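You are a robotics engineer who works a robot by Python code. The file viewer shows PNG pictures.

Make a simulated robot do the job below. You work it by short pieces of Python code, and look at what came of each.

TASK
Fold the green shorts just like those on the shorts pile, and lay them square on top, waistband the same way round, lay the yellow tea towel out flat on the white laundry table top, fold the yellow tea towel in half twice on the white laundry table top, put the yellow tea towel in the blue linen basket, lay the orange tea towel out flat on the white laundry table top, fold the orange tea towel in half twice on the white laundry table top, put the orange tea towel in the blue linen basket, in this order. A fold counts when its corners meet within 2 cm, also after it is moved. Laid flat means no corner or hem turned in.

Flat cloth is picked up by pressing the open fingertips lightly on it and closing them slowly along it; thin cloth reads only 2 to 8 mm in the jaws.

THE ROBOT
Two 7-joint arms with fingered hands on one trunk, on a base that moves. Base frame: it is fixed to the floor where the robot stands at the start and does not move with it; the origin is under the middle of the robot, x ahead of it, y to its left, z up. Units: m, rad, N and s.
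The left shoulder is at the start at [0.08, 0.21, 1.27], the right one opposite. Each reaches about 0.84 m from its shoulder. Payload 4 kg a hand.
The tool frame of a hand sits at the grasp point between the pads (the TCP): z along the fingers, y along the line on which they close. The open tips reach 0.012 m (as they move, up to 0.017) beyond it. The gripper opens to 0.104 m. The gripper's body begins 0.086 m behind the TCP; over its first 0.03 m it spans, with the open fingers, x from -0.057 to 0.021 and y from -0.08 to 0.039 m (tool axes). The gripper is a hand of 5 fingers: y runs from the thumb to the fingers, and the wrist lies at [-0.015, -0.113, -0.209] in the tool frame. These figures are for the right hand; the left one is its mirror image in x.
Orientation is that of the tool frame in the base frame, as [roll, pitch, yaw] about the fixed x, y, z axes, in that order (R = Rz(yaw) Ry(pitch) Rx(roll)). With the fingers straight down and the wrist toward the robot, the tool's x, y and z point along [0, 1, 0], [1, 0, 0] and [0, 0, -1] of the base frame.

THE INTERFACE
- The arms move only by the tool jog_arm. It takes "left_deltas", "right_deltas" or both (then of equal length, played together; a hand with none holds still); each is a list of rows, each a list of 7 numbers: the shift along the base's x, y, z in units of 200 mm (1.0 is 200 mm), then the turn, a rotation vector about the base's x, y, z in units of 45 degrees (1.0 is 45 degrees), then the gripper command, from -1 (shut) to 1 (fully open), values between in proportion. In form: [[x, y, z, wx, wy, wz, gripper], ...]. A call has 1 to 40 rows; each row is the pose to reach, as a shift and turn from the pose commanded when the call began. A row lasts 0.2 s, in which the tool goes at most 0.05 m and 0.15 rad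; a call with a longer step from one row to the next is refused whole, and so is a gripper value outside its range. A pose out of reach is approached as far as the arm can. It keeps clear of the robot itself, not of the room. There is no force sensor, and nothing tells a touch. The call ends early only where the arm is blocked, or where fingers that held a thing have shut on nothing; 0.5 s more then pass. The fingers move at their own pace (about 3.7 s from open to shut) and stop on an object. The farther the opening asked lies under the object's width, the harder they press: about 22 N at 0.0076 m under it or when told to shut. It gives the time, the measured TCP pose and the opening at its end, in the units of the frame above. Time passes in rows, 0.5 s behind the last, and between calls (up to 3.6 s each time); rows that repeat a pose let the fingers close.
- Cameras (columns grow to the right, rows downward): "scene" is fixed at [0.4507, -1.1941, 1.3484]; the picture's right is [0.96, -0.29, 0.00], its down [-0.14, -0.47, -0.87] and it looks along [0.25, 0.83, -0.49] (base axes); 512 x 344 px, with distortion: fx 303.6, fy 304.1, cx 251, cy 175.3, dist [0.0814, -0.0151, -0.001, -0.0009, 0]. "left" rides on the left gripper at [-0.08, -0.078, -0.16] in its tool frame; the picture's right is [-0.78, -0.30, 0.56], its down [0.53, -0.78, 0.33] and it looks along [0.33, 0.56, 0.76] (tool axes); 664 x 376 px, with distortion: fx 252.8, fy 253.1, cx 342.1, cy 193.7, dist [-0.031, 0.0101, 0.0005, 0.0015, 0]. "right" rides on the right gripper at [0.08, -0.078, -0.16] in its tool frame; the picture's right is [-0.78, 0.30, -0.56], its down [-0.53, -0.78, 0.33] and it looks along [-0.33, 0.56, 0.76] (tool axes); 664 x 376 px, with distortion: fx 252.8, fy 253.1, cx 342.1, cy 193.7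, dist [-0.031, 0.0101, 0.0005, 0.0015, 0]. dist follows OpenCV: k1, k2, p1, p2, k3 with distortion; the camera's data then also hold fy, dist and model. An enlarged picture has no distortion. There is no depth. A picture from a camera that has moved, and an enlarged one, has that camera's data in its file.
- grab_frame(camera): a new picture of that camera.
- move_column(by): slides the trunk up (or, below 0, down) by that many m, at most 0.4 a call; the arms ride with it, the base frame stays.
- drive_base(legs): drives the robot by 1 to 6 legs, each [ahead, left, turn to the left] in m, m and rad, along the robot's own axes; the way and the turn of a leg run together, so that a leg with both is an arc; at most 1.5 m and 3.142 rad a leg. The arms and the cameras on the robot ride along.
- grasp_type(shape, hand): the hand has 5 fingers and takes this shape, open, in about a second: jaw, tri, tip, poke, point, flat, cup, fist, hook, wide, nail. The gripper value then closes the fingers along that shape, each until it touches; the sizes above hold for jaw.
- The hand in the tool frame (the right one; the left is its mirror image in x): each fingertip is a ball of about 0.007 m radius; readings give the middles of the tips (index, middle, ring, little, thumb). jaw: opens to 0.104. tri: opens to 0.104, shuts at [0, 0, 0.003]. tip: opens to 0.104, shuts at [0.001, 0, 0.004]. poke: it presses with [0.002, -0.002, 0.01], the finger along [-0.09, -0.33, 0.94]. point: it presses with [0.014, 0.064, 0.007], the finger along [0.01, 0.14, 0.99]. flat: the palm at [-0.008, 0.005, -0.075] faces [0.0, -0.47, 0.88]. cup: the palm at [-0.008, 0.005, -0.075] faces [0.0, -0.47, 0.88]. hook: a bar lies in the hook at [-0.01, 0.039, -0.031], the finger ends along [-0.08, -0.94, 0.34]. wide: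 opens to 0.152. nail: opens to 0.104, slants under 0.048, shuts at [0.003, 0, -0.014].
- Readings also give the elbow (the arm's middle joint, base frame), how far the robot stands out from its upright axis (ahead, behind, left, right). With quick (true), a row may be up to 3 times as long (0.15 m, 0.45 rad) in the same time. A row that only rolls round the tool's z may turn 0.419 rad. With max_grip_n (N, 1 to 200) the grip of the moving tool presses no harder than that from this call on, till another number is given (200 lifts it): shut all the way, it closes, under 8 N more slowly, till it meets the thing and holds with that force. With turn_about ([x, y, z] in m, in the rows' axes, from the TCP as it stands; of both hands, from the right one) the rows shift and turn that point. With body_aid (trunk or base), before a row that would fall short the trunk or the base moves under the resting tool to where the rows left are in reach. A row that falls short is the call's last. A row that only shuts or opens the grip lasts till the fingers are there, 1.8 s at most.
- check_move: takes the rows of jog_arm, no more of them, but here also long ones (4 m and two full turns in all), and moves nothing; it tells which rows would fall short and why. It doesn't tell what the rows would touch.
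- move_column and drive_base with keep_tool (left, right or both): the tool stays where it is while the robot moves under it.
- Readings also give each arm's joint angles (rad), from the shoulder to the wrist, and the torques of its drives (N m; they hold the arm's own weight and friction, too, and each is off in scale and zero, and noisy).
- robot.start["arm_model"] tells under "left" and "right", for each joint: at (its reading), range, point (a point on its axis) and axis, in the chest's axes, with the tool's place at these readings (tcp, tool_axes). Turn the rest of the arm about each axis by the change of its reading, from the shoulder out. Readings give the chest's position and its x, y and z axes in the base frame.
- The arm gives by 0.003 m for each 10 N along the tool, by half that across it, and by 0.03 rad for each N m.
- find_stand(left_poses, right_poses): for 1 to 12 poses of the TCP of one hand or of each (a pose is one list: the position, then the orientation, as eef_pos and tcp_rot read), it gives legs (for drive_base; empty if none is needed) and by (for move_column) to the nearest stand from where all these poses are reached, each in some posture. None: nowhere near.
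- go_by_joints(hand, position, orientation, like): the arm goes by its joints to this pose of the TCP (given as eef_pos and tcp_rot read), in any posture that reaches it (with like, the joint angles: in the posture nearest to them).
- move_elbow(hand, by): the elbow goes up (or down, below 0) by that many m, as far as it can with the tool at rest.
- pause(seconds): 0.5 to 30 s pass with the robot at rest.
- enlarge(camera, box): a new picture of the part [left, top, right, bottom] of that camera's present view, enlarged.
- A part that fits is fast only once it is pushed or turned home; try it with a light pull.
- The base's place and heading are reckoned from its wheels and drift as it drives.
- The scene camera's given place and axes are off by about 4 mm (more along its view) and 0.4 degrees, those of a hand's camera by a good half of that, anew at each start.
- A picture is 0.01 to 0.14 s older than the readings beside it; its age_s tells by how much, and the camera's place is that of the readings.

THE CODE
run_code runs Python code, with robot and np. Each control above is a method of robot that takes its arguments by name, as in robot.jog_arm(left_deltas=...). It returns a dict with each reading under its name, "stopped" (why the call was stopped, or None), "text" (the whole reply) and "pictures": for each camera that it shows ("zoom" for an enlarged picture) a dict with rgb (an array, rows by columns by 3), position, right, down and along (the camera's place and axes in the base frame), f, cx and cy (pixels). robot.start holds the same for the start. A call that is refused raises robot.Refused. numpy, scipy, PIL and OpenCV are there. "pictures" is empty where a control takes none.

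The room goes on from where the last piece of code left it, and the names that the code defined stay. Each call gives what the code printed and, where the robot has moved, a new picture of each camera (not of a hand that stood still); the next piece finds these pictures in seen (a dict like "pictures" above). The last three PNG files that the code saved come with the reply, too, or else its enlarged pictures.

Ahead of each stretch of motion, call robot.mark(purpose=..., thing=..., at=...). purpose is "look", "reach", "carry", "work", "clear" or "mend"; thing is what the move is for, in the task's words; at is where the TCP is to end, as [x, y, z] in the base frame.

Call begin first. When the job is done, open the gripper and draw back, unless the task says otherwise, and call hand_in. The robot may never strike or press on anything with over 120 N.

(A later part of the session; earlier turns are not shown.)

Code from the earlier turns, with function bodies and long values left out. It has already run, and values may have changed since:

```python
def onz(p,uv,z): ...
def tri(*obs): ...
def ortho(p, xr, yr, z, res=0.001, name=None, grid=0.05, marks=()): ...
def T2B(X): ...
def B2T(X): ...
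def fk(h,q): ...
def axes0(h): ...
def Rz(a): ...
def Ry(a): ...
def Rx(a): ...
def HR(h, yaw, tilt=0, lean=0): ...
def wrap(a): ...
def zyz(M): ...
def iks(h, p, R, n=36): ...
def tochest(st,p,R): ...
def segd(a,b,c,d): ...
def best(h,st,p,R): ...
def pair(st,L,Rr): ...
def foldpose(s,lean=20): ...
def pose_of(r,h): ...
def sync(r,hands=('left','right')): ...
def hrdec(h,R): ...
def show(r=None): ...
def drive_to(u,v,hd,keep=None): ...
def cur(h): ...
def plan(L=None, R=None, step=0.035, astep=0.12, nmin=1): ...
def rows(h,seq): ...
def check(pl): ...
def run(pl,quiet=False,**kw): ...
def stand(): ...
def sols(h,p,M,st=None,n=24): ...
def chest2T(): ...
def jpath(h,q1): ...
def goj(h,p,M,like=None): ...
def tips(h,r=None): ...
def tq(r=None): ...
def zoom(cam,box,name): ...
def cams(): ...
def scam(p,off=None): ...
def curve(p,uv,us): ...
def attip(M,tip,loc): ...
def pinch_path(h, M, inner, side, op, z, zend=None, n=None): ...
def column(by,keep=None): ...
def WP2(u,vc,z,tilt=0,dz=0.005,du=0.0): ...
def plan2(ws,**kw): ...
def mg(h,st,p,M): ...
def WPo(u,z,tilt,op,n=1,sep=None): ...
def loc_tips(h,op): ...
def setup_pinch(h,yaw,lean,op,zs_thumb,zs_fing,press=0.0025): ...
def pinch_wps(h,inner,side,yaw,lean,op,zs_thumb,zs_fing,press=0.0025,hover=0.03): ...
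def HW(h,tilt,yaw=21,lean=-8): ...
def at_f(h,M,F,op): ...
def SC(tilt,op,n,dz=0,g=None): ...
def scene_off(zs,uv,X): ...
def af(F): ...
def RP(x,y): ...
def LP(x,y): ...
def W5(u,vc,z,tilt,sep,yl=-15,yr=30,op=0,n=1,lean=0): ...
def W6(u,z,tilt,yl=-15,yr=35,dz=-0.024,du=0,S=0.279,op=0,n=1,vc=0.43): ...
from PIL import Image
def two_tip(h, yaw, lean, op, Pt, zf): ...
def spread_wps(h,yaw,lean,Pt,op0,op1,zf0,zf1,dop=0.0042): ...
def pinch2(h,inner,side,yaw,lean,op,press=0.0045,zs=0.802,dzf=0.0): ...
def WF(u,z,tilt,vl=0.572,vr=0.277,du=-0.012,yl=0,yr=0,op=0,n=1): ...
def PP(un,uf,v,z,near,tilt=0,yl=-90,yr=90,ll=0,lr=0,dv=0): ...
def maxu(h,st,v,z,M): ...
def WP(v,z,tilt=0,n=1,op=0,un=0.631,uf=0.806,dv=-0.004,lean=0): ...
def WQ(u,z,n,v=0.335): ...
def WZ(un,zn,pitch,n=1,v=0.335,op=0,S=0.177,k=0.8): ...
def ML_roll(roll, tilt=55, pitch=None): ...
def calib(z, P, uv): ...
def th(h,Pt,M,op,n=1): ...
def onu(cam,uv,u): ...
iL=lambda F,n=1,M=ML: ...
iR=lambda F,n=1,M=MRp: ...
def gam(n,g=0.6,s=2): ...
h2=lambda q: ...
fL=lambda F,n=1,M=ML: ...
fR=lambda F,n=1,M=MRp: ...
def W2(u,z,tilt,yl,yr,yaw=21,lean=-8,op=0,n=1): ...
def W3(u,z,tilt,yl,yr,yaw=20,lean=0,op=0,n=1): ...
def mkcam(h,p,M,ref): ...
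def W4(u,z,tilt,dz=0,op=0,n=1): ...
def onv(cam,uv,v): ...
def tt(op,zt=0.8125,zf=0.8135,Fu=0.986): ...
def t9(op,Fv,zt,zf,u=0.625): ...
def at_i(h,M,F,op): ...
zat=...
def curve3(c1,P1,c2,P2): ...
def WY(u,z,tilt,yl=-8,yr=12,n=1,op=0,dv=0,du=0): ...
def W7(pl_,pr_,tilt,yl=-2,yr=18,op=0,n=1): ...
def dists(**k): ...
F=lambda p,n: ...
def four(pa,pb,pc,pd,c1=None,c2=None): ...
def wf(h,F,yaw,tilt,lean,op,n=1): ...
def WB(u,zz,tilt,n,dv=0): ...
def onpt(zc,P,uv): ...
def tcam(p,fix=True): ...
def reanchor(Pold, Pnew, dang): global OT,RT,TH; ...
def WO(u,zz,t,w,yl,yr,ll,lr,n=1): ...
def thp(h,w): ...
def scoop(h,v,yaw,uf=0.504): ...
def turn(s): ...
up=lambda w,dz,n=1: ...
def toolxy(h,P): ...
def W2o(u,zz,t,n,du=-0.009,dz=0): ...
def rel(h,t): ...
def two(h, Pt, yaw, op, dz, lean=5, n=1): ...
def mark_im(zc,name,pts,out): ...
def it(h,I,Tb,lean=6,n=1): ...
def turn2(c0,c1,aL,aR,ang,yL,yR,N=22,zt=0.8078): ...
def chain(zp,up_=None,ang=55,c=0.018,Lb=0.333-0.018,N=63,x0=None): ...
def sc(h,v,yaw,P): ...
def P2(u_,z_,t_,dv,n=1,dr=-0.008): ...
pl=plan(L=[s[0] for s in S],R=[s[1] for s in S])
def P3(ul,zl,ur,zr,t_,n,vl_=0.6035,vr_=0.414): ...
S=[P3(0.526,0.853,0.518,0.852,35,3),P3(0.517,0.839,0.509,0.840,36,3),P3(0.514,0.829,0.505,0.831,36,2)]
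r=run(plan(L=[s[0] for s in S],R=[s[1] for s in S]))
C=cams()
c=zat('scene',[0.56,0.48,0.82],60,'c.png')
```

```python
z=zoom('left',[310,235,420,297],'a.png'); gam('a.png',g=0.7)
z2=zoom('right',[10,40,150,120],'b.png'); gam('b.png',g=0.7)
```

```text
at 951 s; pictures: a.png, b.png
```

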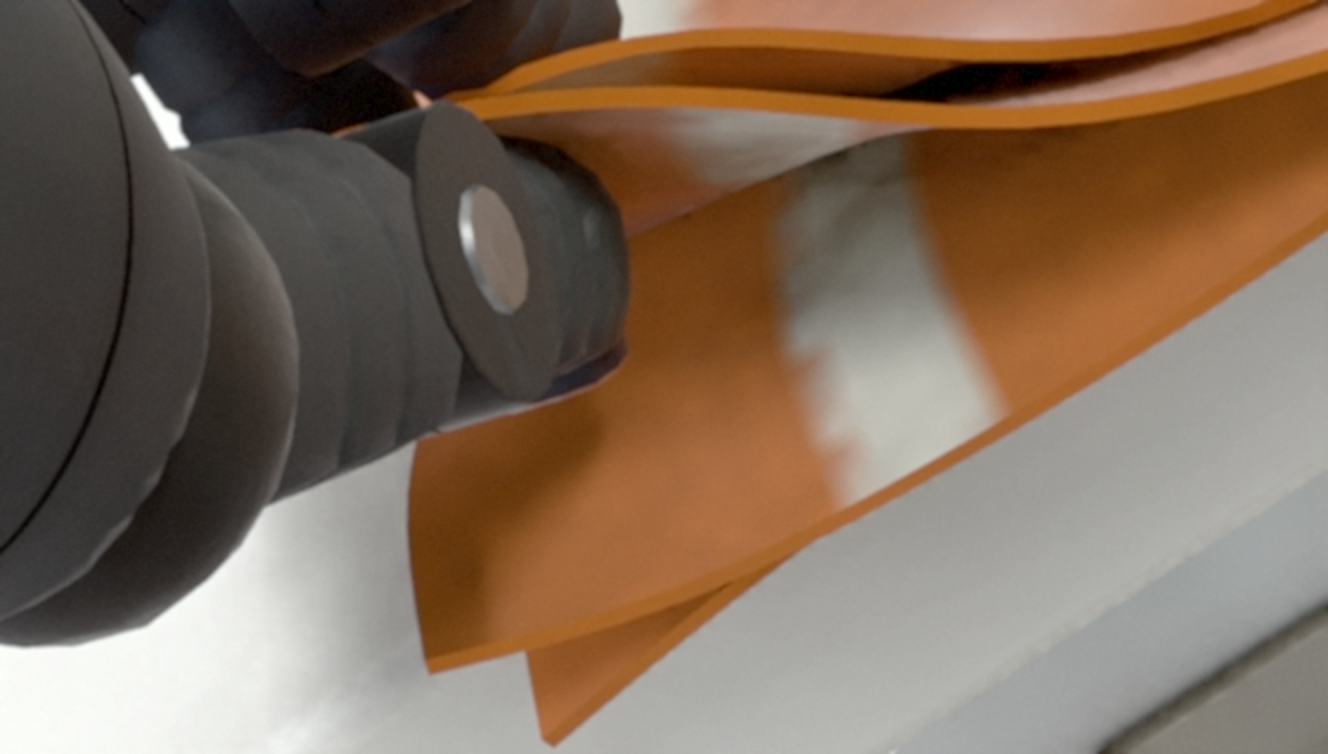

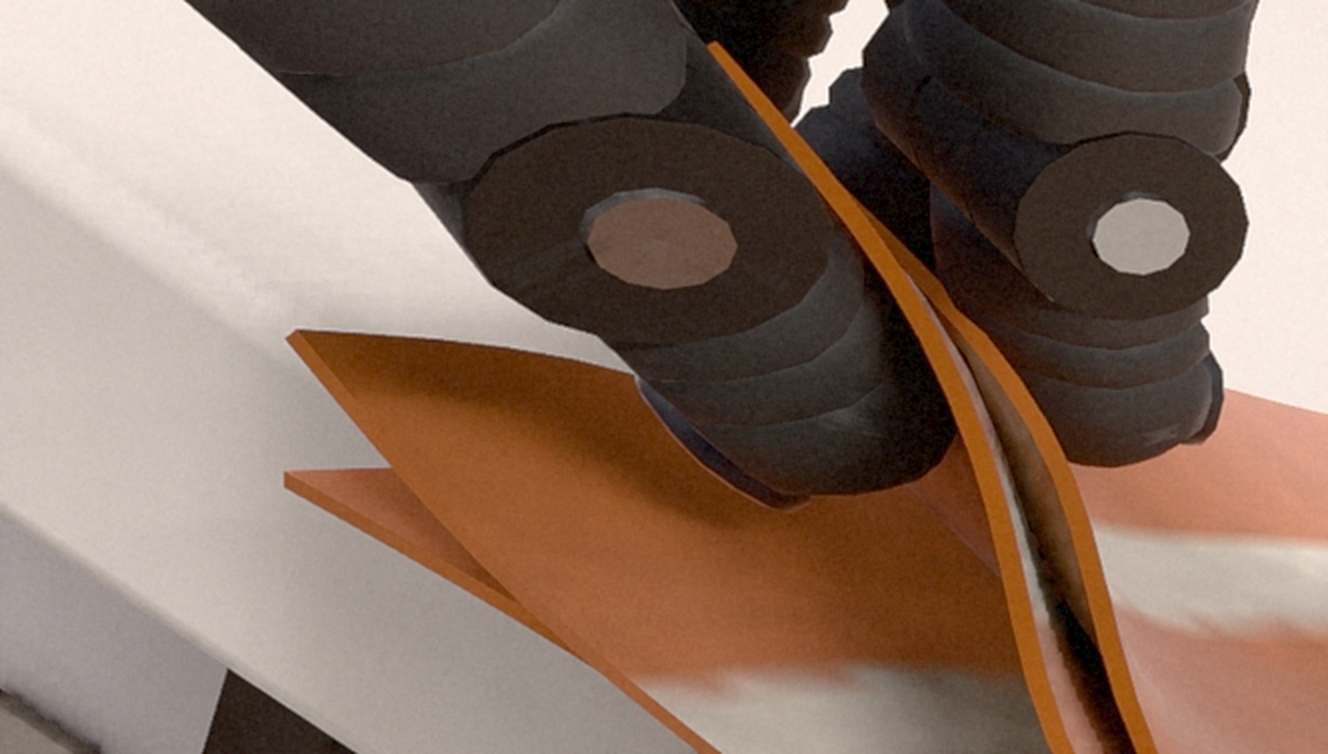

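```python
o=four(None,None,((291,333),(428,664)),((286,478),(548,740)))
print('B ray', [onv(z2,h2((714,46)),v_).round(4) for v_ in (0.615,0.62,0.625)])
```

```text
C [0.4846 0.62   0.8134] 0.0001
D [0.4851 0.6183 0.8041] 0.0
{'CD': (0.94, 0.17)}
B ray [array([0.4972, 0.615 , 0.8404]), array([0.5027, 0.62  , 0.8379]), array([0.5081, 0.625 , 0.8354])]
at 951 s; pictures: none, as the robot has not moved
```

```python
ortho(C['right'],(0.45,0.56),(0.36,0.68),0.802,0.00025,'b.png',0.01);
ortho(C['left'],(0.45,0.56),(0.36,0.68),0.802,0.00025,'a.png',0.01);
for n in('a.png','b.png'): gam(n,g=0.7)
```

```text
at 951 s; pictures: none, as the robot has not moved
```

View a.png

```text
The path a.png is not an absolute path, it should start with `/`. Maybe you meant /a.png?
```

```python
A_=ortho(C['right'],(0.45,0.56),(0.36,0.68),0.802,0.00025,None,0.01)
B_=ortho(C['left'],(0.45,0.56),(0.36,0.68),0.802,0.00025,None,0.01)
Image.fromarray(np.vstack([A_,B_])).save('d.png')
```

```text
at 951 s; pictures: d.png
```

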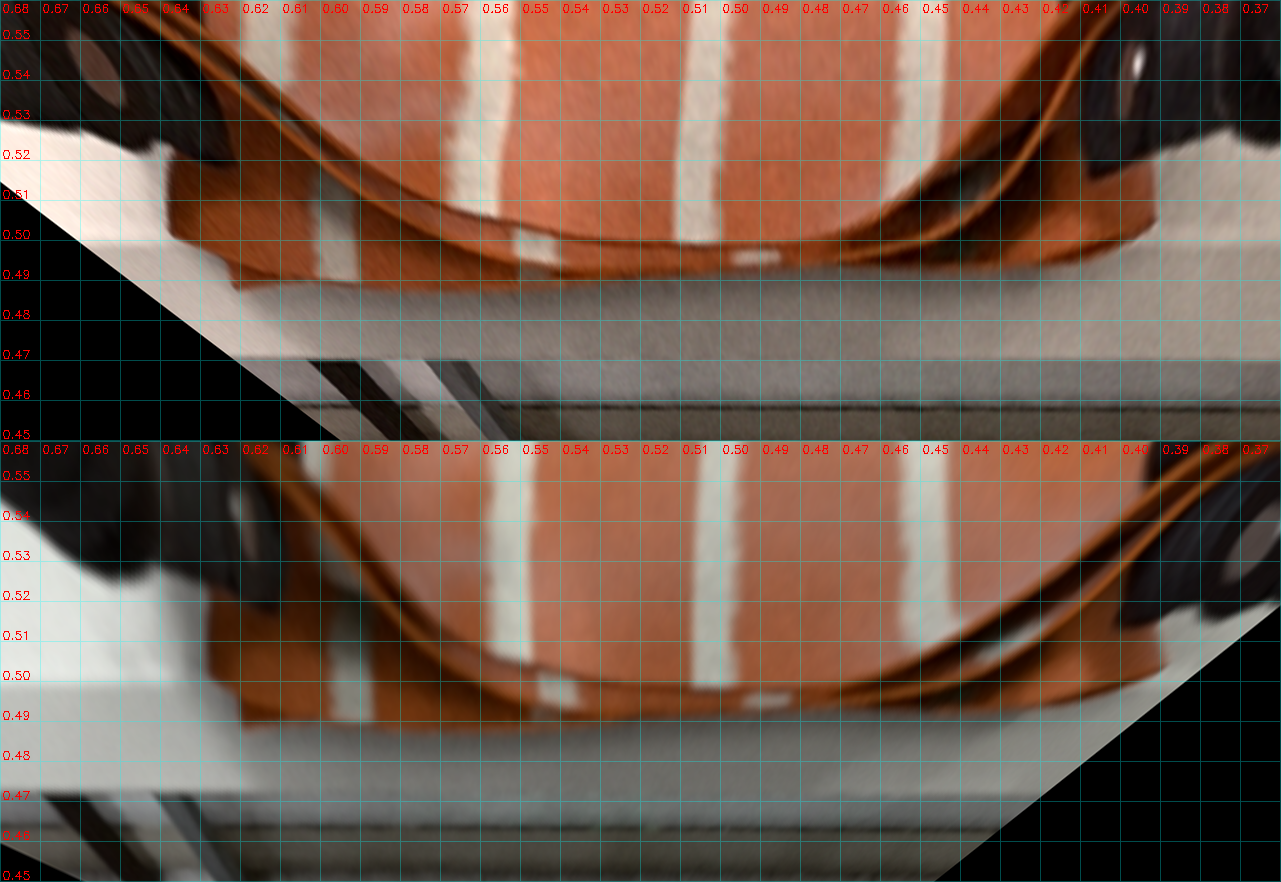

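```python
a_=P3(0.511,0.8265,0.504,0.830,36,2)
tl=thp('left',a_[0]); tr=thp('right',a_[1]); print(tl,tr)
L=[a_[0]]+sc('left',tl[1],-10,[(tl[0],tl[2],36,0.016,3),(tl[0]-0.012,0.8185,38,0.028,2),(0.474,0.8175,40,0.038,2),(0.455,0.822,38,0.04,1),(0.452,0.86,30,0.04,2)])+[([0.52,0.67,0.92],HR('left',-2,16,0),0.04,3)]
R=[a_[1]]+sc('right',tr[1],10,[(tr[0],tr[2],36,0.016,3),(tr[0]-0.012,0.8235,38,0.028,2),(0.468,0.823,40,0.038,2),(0.450,0.826,38,0.04,1),(0.448,0.862,30,0.04,2)])+[([0.50,0.39,0.92],HR('right',18,16,0),0.04,3)]
pl=plan(L=L,R=R); r=check(pl)
robot.mark(purpose='clear',thing='orange tea towel',at=T2B(L[-1][0]).tolist())
if 'every row' in r['text']: r=run(pl)
C=cams()
z=zat('left',[0.49,0.615,0.808],110,'a.png')
z2=zat('right',[0.49,0.615,0.808],90,'b.png')
c=zat('scene',[0.56,0.48,0.82],60,'c.png')
```

```text
[0.5067 0.6043 0.8197] [0.4997 0.4132 0.8232]
15 rows: every row is in reach
left fingertips at the last pose, as now bent (base frame): [[0.738, 0.386, 0.917], [0.746, 0.4, 0.917], [0.749, 0.416, 0.919], [0.754, 0.432, 0.932], [0.729, 0.397, 0.913]]
right fingertips at the last pose, as now bent (base frame): [[0.609, 0.152, 0.916], [0.607, 0.134, 0.916], [0.599, 0.117, 0.92], [0.596, 0.103, 0.932], [0.594, 0.146, 0.913]]
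t 955.7 stopped None base [0.1405 0.5076] -0.3 chest z 1.2193
left T [0.5194 0.6699 0.9202] err mm [-0.6 -0.1  0.2] rot err 0.1 open 0.0403 q [0.482, -0.459, -0.504, 2.379, -0.099, -1.045, -0.155] elbow [0.0845 0.6568 0.958 ]
right T [0.5    0.3895 0.92  ] err mm [ 0.  -0.5  0. ] rot err 0.1 open 0.0393 q [-0.559, -0.438, 0.258, 2.393, 0.068, -1.04, 0.056] elbow [0.0949 0.225  0.956 ]
at 956 s; pictures: scene, right, left, a.png, b.png, c.png
```

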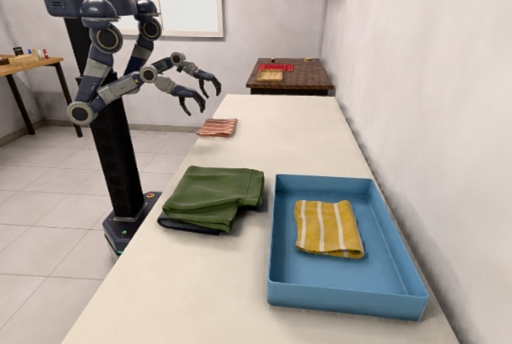

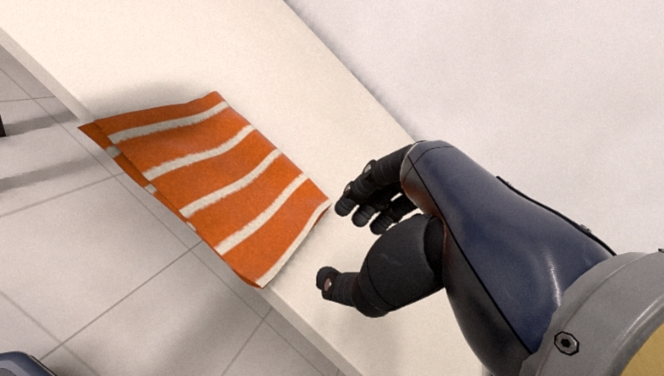

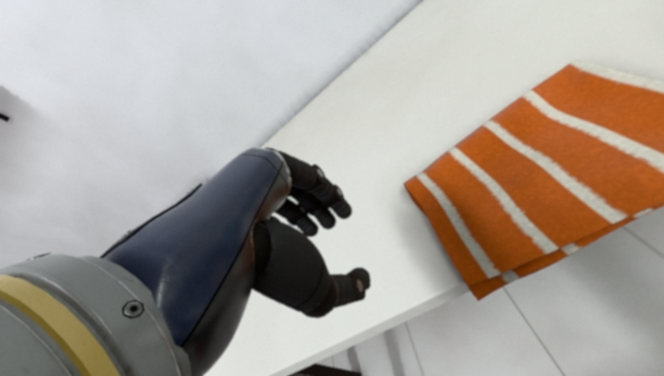

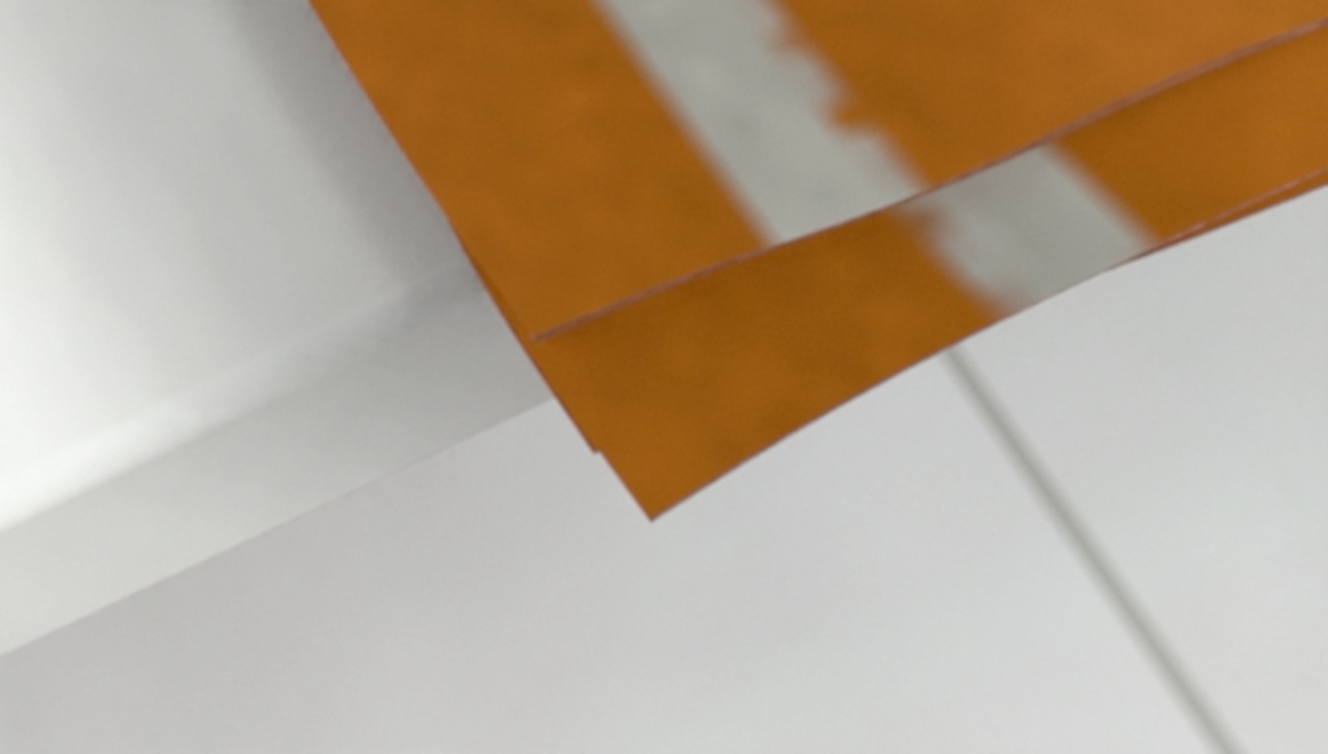

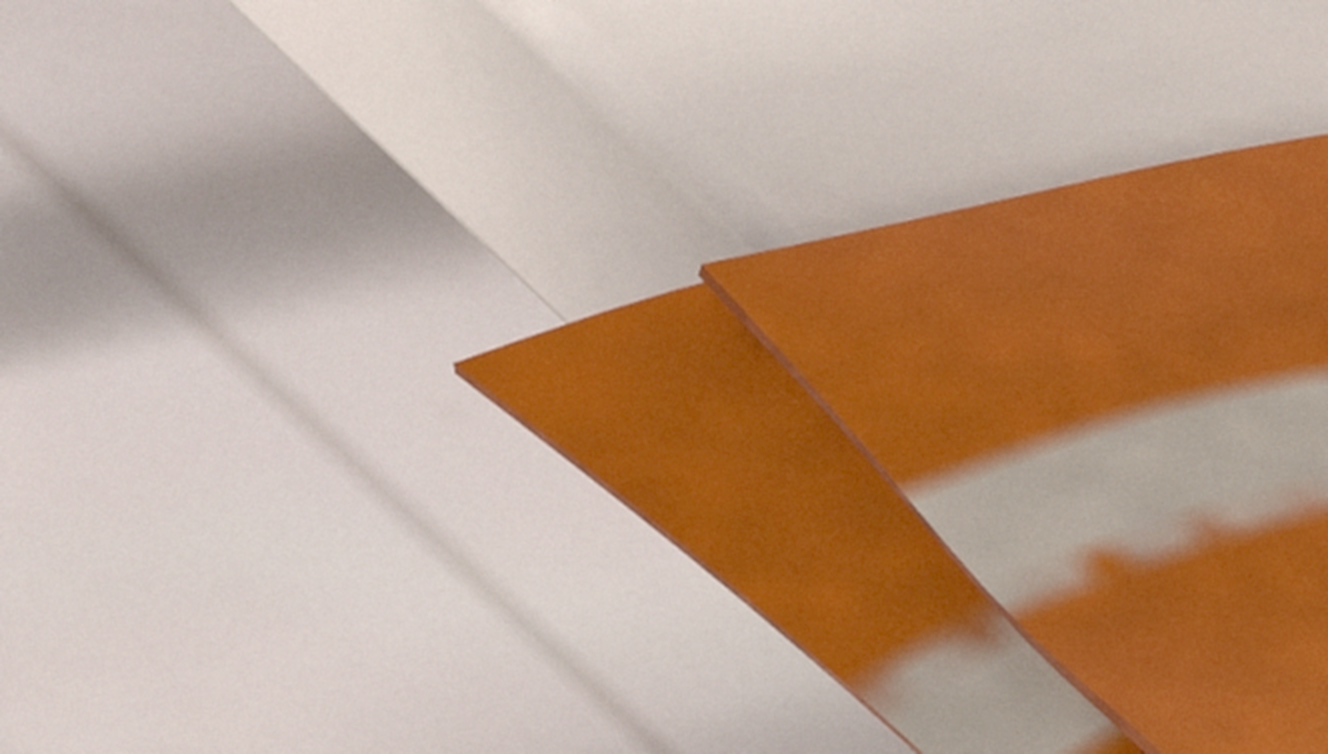

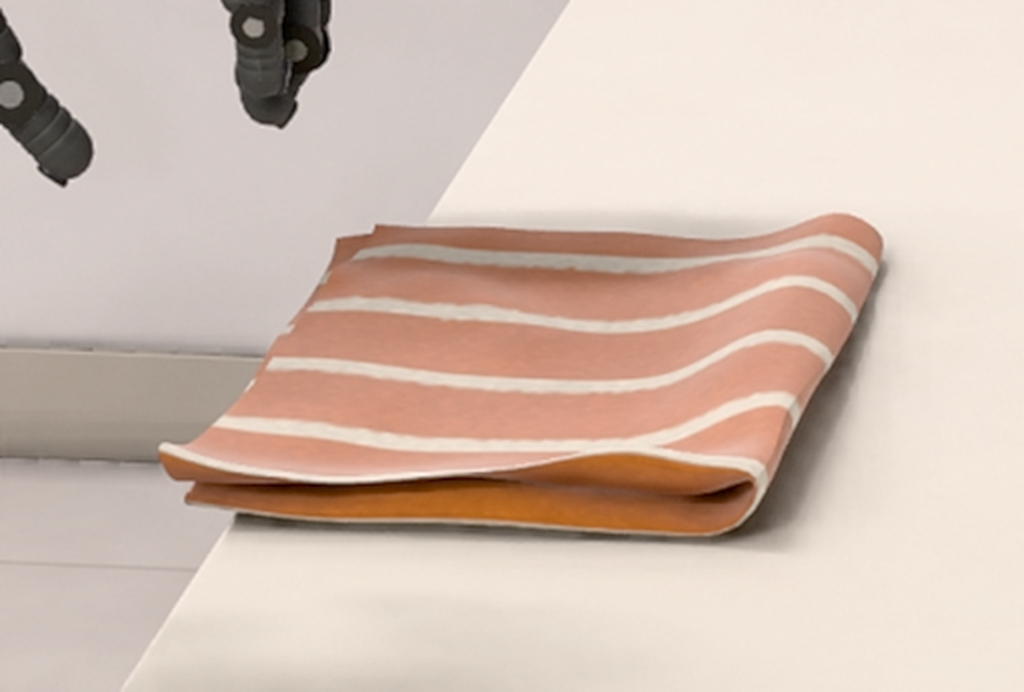

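```python
o=four(((701,270),(535,340)),((456,368),(652,519)),None,None)
for zz in (0.803,0.807): print('C/D at',zz,onz(z,h2((596,452)),zz).round(4))
print('B',onz(z,h2((652,519)),0.807).round(4),'edge',onz(z,h2((200,430)),0.802).round(4))
c=zat('scene',[0.50,0.39,0.81],26,'c.png')
z2=zat('right',[0.485,0.395,0.805],130,'b.png')
ortho(C['right'],(0.44,0.70),(0.34,0.66),0.803,0.0003,'a.png',0.01);
```

```text
A [0.4957 0.6215 0.8105] 0.0001
B [0.4829 0.6214 0.8058] 0.0
{'AB': (1.36, 1.28)}
C/D at 0.803 [0.4896 0.6227 0.803 ]
C/D at 0.807 [0.4881 0.6223 0.807 ]
B [0.4825 0.6213 0.807 ] edge [0.5039 0.649  0.802 ]
at 956 s; pictures: c.png, b.png, a.png
```

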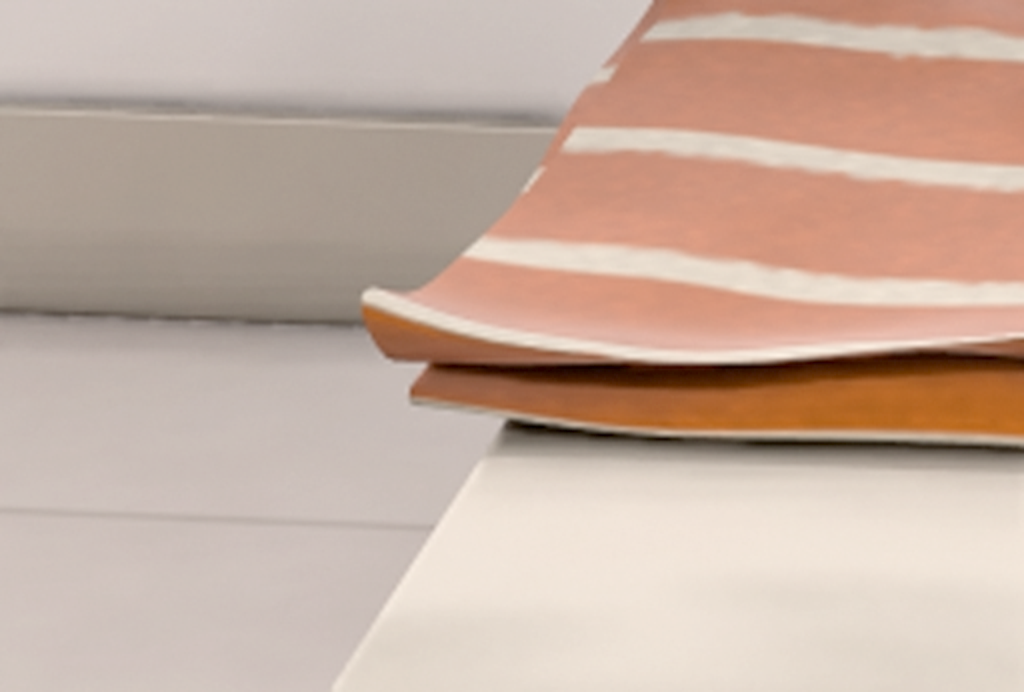

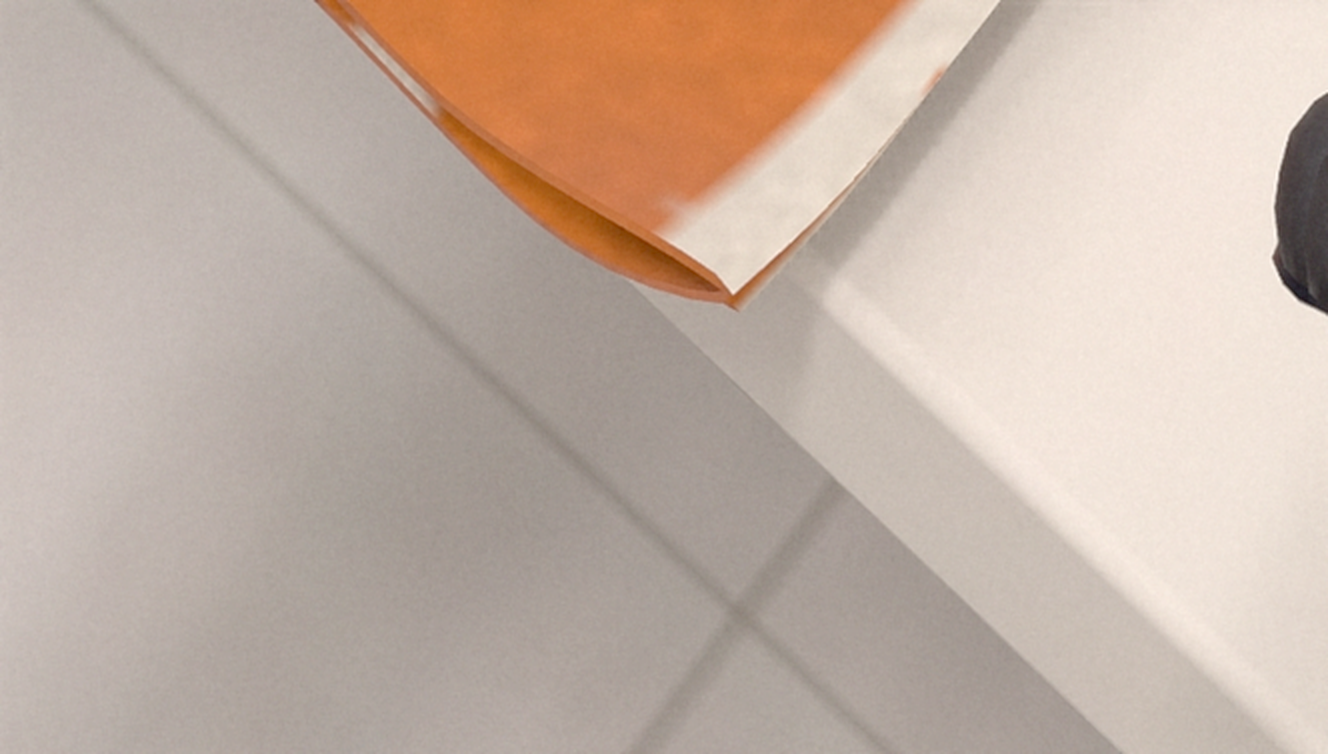

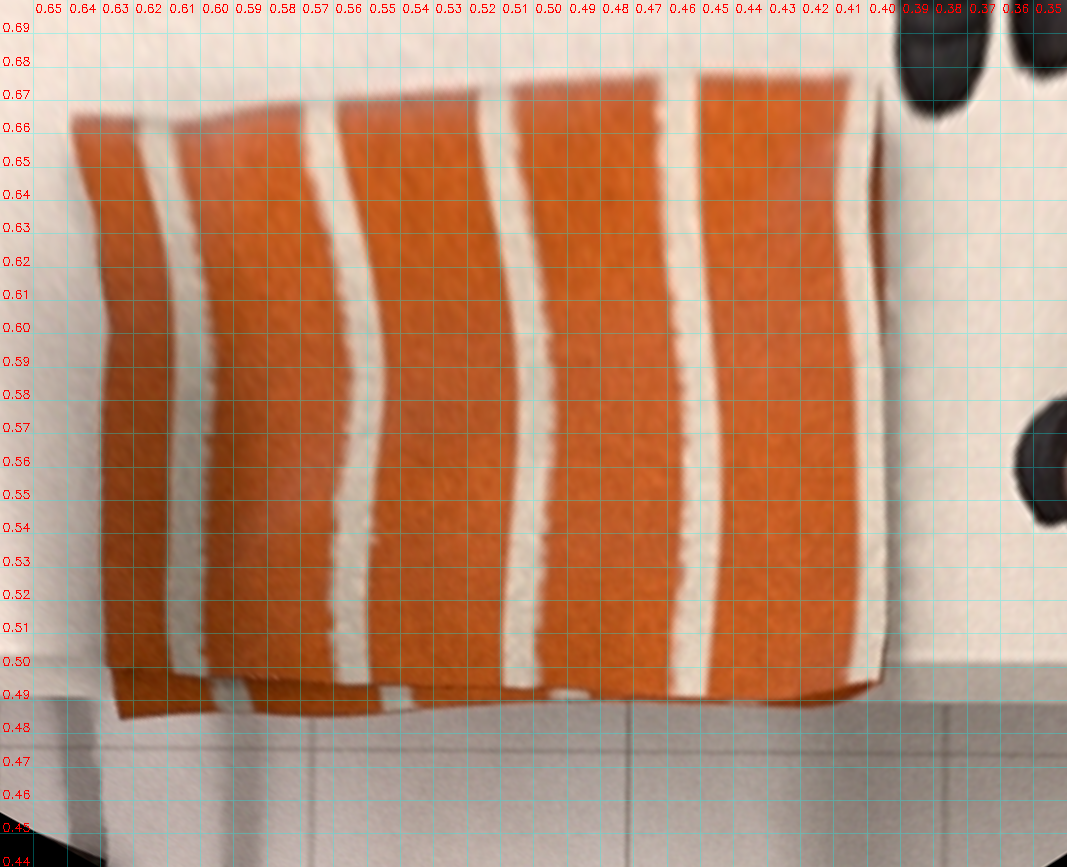

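```python
def FP(u_,z_,t_,op,n): return wf('left',[u_,0.6045,z_],-14,t_,-3,op,n),wf('right',[u_,0.4265,z_],12,t_,-3,op,n)
S=[FP(0.533,0.86,2,0.058,3),FP(0.531,0.822,-4,0.07,2),FP(0.531,0.8088,-4,0.07,2),FP(0.531,0.8088,-4,0.07,1),FP(0.558,0.8088,-4,0.07,4),FP(0.558,0.8088,-4,0.07,1),FP(0.558,0.822,-4,0.07,1),FP(0.558,0.865,-4,0.07,2),FP(0.558,0.865,-4,0.07,3)]
for h,w in zip(('left','right'),S[4]): print((w[0]+loc_tips(h,w[2])@w[1].T).round(4).tolist())
pl=plan(L=[s[0] for s in S],R=[s[1] for s in S]); r=check(pl)
```

```text
[[0.5541, 0.5885, 0.8101], [0.558, 0.6045, 0.8088], [0.5632, 0.6199, 0.8128], [0.4733, 0.6149, 0.8168]]
[[0.5547, 0.4426, 0.8101], [0.558, 0.4265, 0.8088], [0.5626, 0.4109, 0.8128], [0.473, 0.4191, 0.8168]]
19 rows: every row is in reach
left fingertips at the last pose, as now bent (base frame): [[0.722, 0.314, 0.867], [0.733, 0.327, 0.866], [0.743, 0.339, 0.87], [0.756, 0.35, 0.88], [0.683, 0.352, 0.872]]
right fingertips at the last pose, as now bent (base frame): [[0.659, 0.174, 0.867], [0.655, 0.157, 0.866], [0.652, 0.14, 0.869], [0.651, 0.125, 0.88], [0.604, 0.18, 0.872]]
at 956 s; pictures: scene
```

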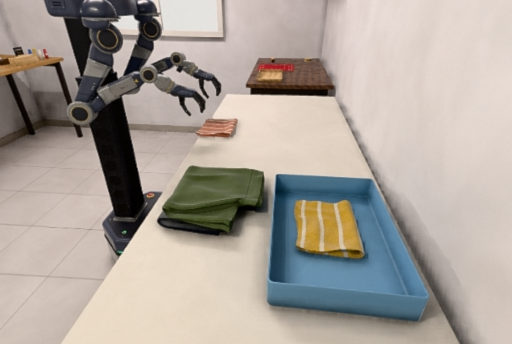

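```python
robot.mark(purpose='work',thing='orange tea towel',at=T2B(S[4][0][0]).tolist())
r=run(pl)
C=cams()
z=zat('left',[0.515,0.615,0.808],150,'a.png')
z2=zat('right',[0.515,0.40,0.808],150,'b.png')
c=zat('scene',[0.58,0.48,0.82],60,'c.png')
```

```text
t 959.6 stopped None base [0.1405 0.5076] -0.3 chest z 1.2193
left T [0.5139 0.6049 0.8728] err mm [-0.8  0.2 -0.1] rot err 0.2 open 0.0688 q [0.421, -0.082, -0.688, 2.157, -0.012, -1.513, 0.026] elbow [0.18   0.7125 0.922 ]
right T [0.5146 0.4273 0.8726] err mm [-0.1 -0.5 -0.3] rot err 0.2 open 0.0711 q [-0.538, -0.033, 0.138, 2.133, -0.058, -1.524, 0.197] elbow [0.1932 0.2843 0.92  ]
at 960 s; pictures: scene, right, left, a.png, b.png, c.png
```

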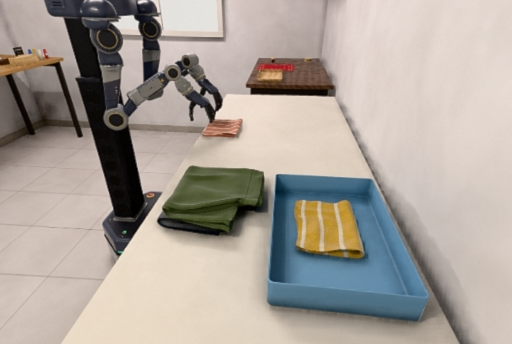

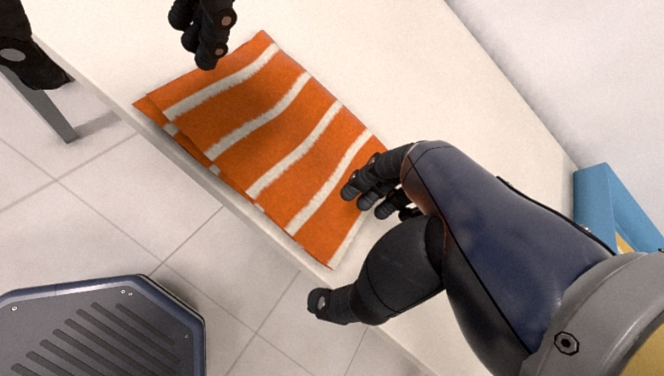

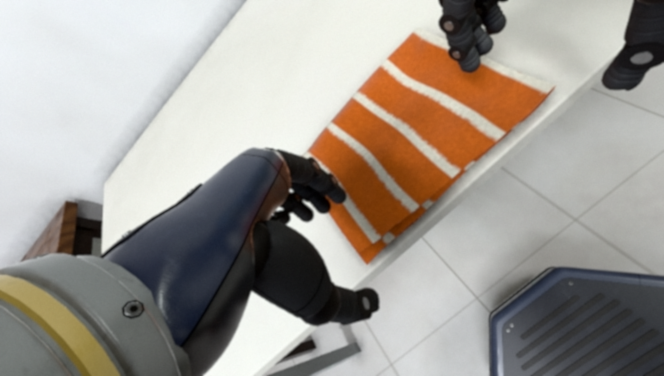

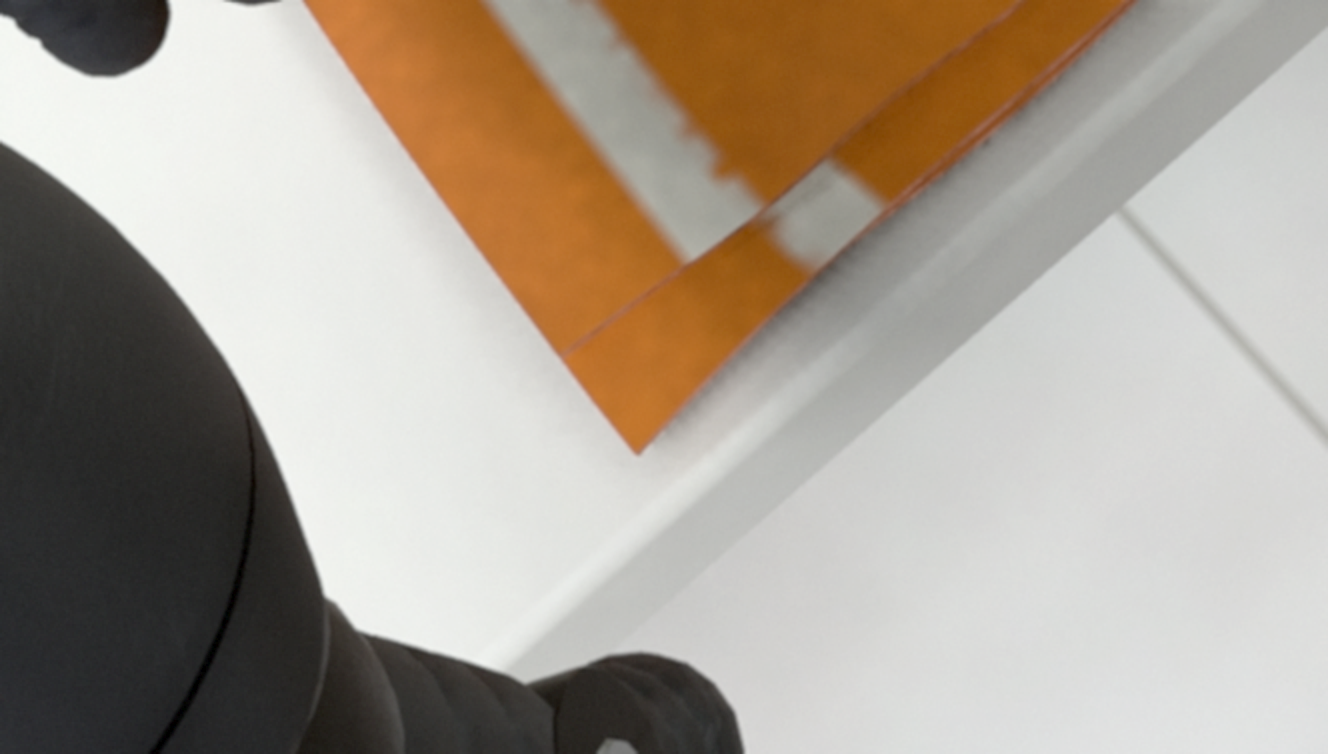

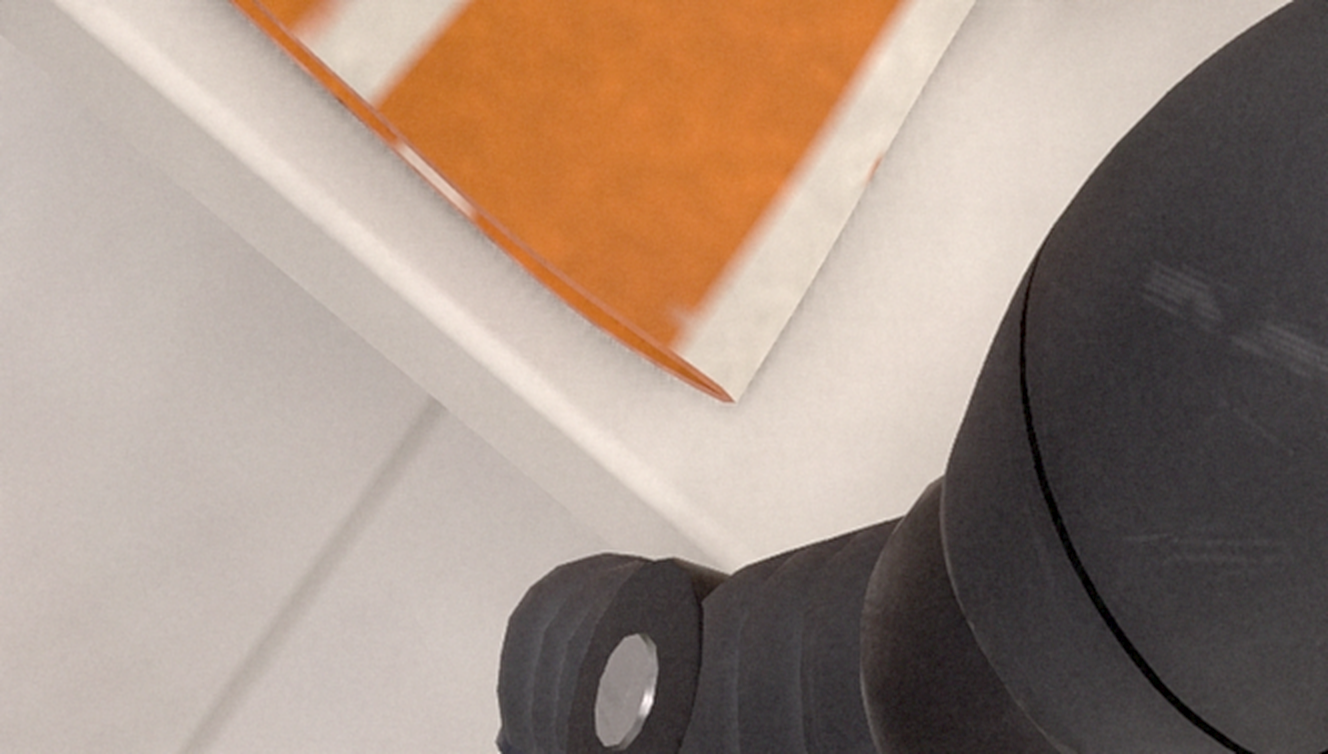

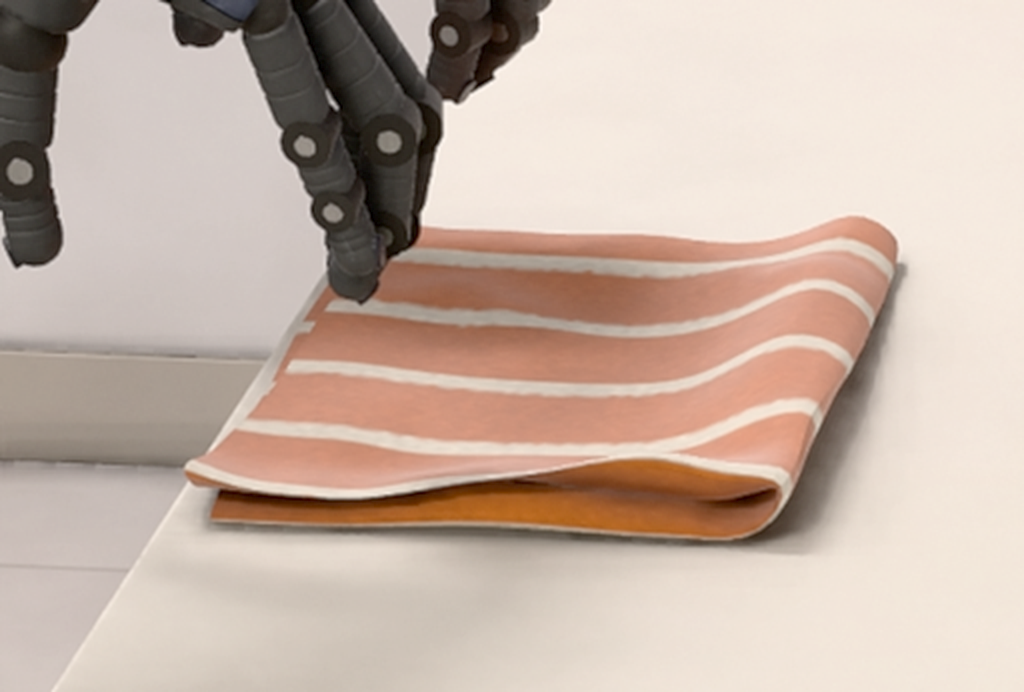

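```python
y=zat('left',[0.515,0.395,0.812],70,'a.png')
y2=zat('right',[0.515,0.615,0.808],80,'b.png')
c=zat('scene',[0.52,0.39,0.81],26,'c.png')
```

```text
at 960 s; pictures: a.png, b.png, c.png
```

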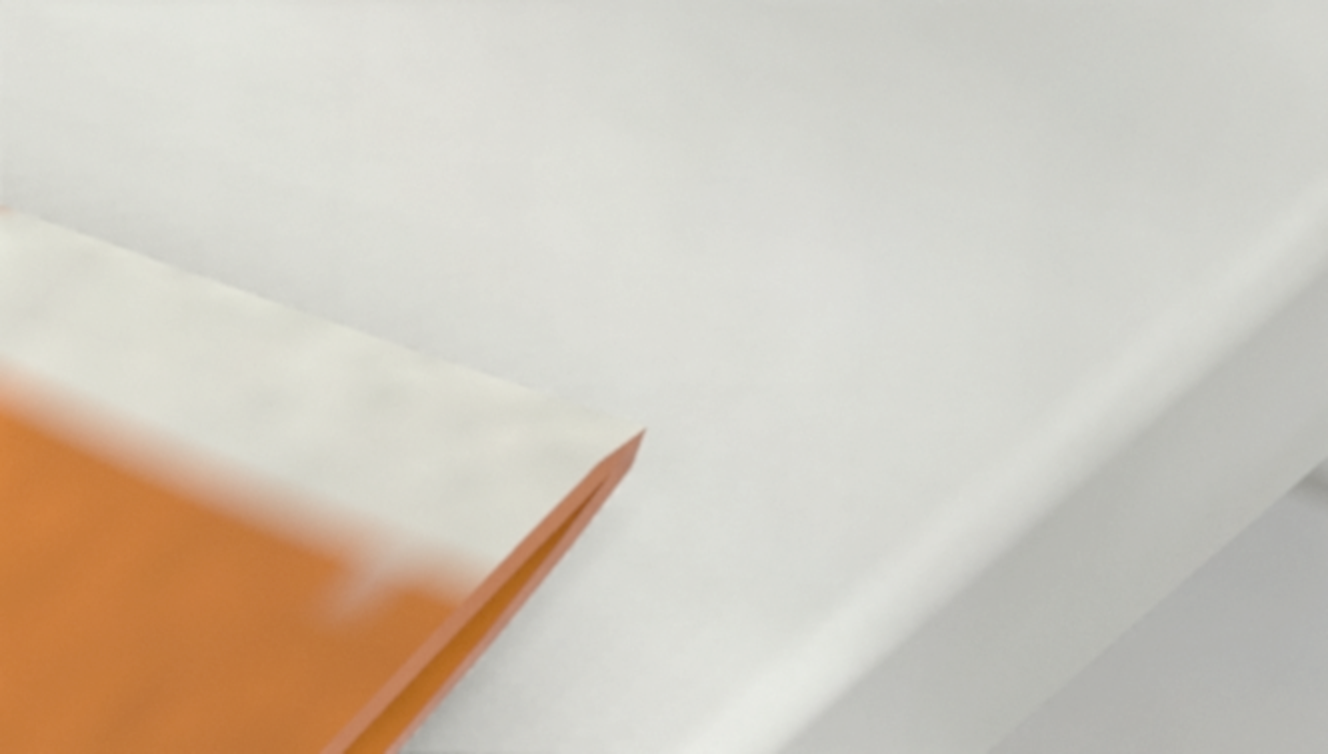

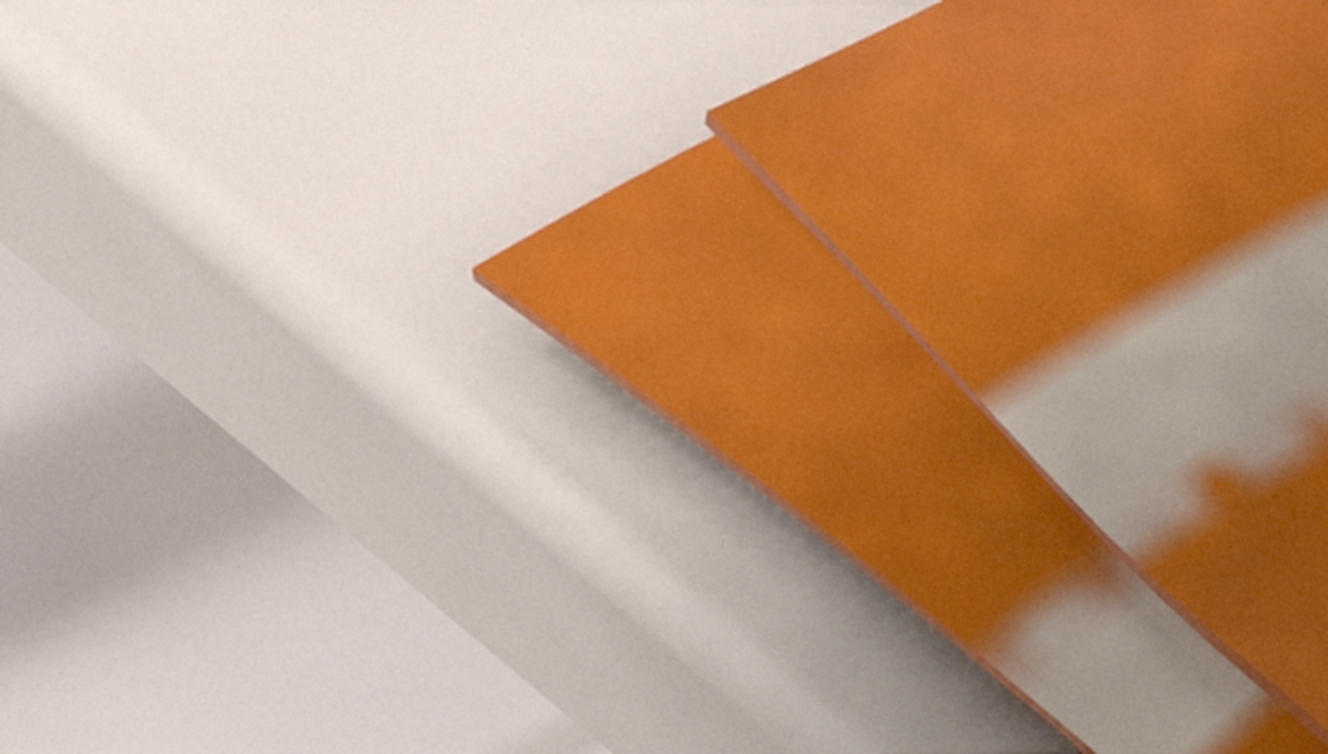

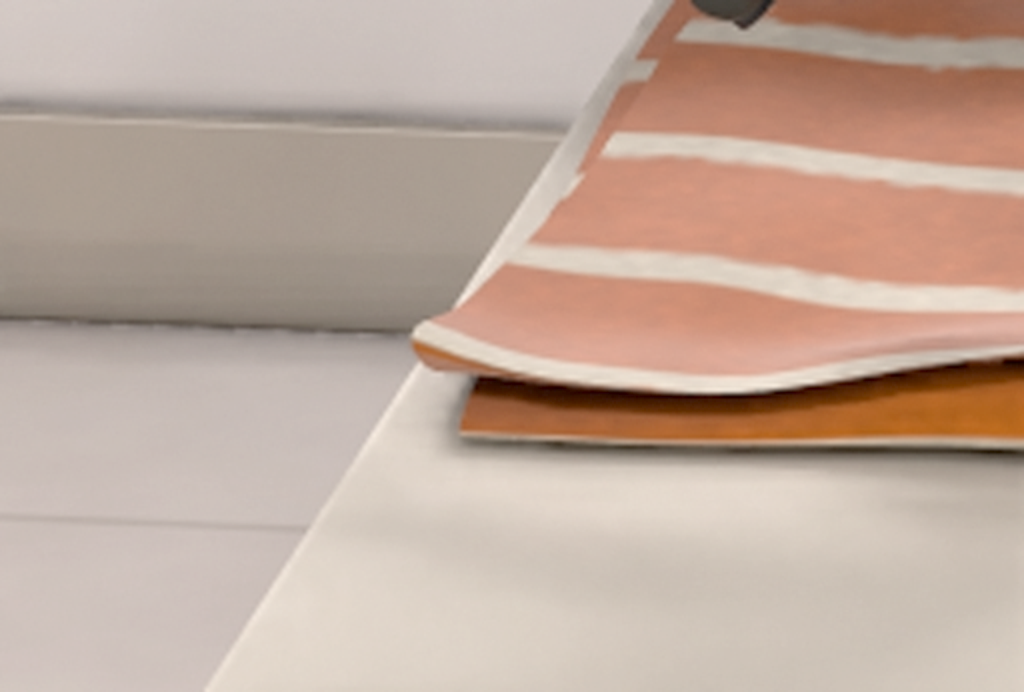

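```python
o=four(((707,118),(562,355)),((474,273),(638,455)),None,None,c1=y2,c2=z)
Pt,e=tri((z2,h2((735,402))),(y,h2((646,429)))); print(Pt,e)
print(onv(c,h2((413,337)),0.396)-onv(c,h2((460,433)),0.394))
def FR(z_,n,u_=0.521,v_=0.404): return wf('right',[u_,v_,z_],12,-4,-1,0.07,n)
R=[FR(0.84,2),FR(0.818,2),FR(0.8085,2),FR(0.8085,6),FR(0.822,2),FR(0.86,2,0.54,0.415)]
robot.mark(purpose='work',thing='orange tea towel',at=T2B(R[2][0]).tolist())
r=run(plan(R=R))
C=cams()
c=zat('scene',[0.52,0.39,0.81],32,'c.png')
ortho(C['right'],(0.47,0.73),(0.34,0.66),0.804,0.0003,'a.png',0.01);
```

```text
A [0.5228 0.6202 0.8173] 0.0011
B [0.51   0.6208 0.8135] 0.001
{'AB': (1.34, 1.28)}
[0.5185 0.3912 0.8041] [0.0007, 0.0007]
[-0.0064  0.002   0.0141]
t 963.4 stopped None base [0.1405 0.5076] -0.3 chest z 1.2189
left T [0.5139 0.6049 0.8728] err mm [-0.8  0.2 -0.1] rot err 0.2 open 0.0688 q [0.421, -0.08, -0.688, 2.157, -0.012, -1.515, 0.026] elbow [0.18   0.7125 0.921 ]
right T [0.497  0.4159 0.8668] err mm [ 0.3 -0.5 -0.7] rot err 0.3 open 0.0708 q [-0.586, -0.119, 0.159, 2.183, -0.089, -1.496, 0.213] elbow [0.1725 0.2693 0.923 ]
at 963 s; pictures: scene, right, c.png, a.png
```

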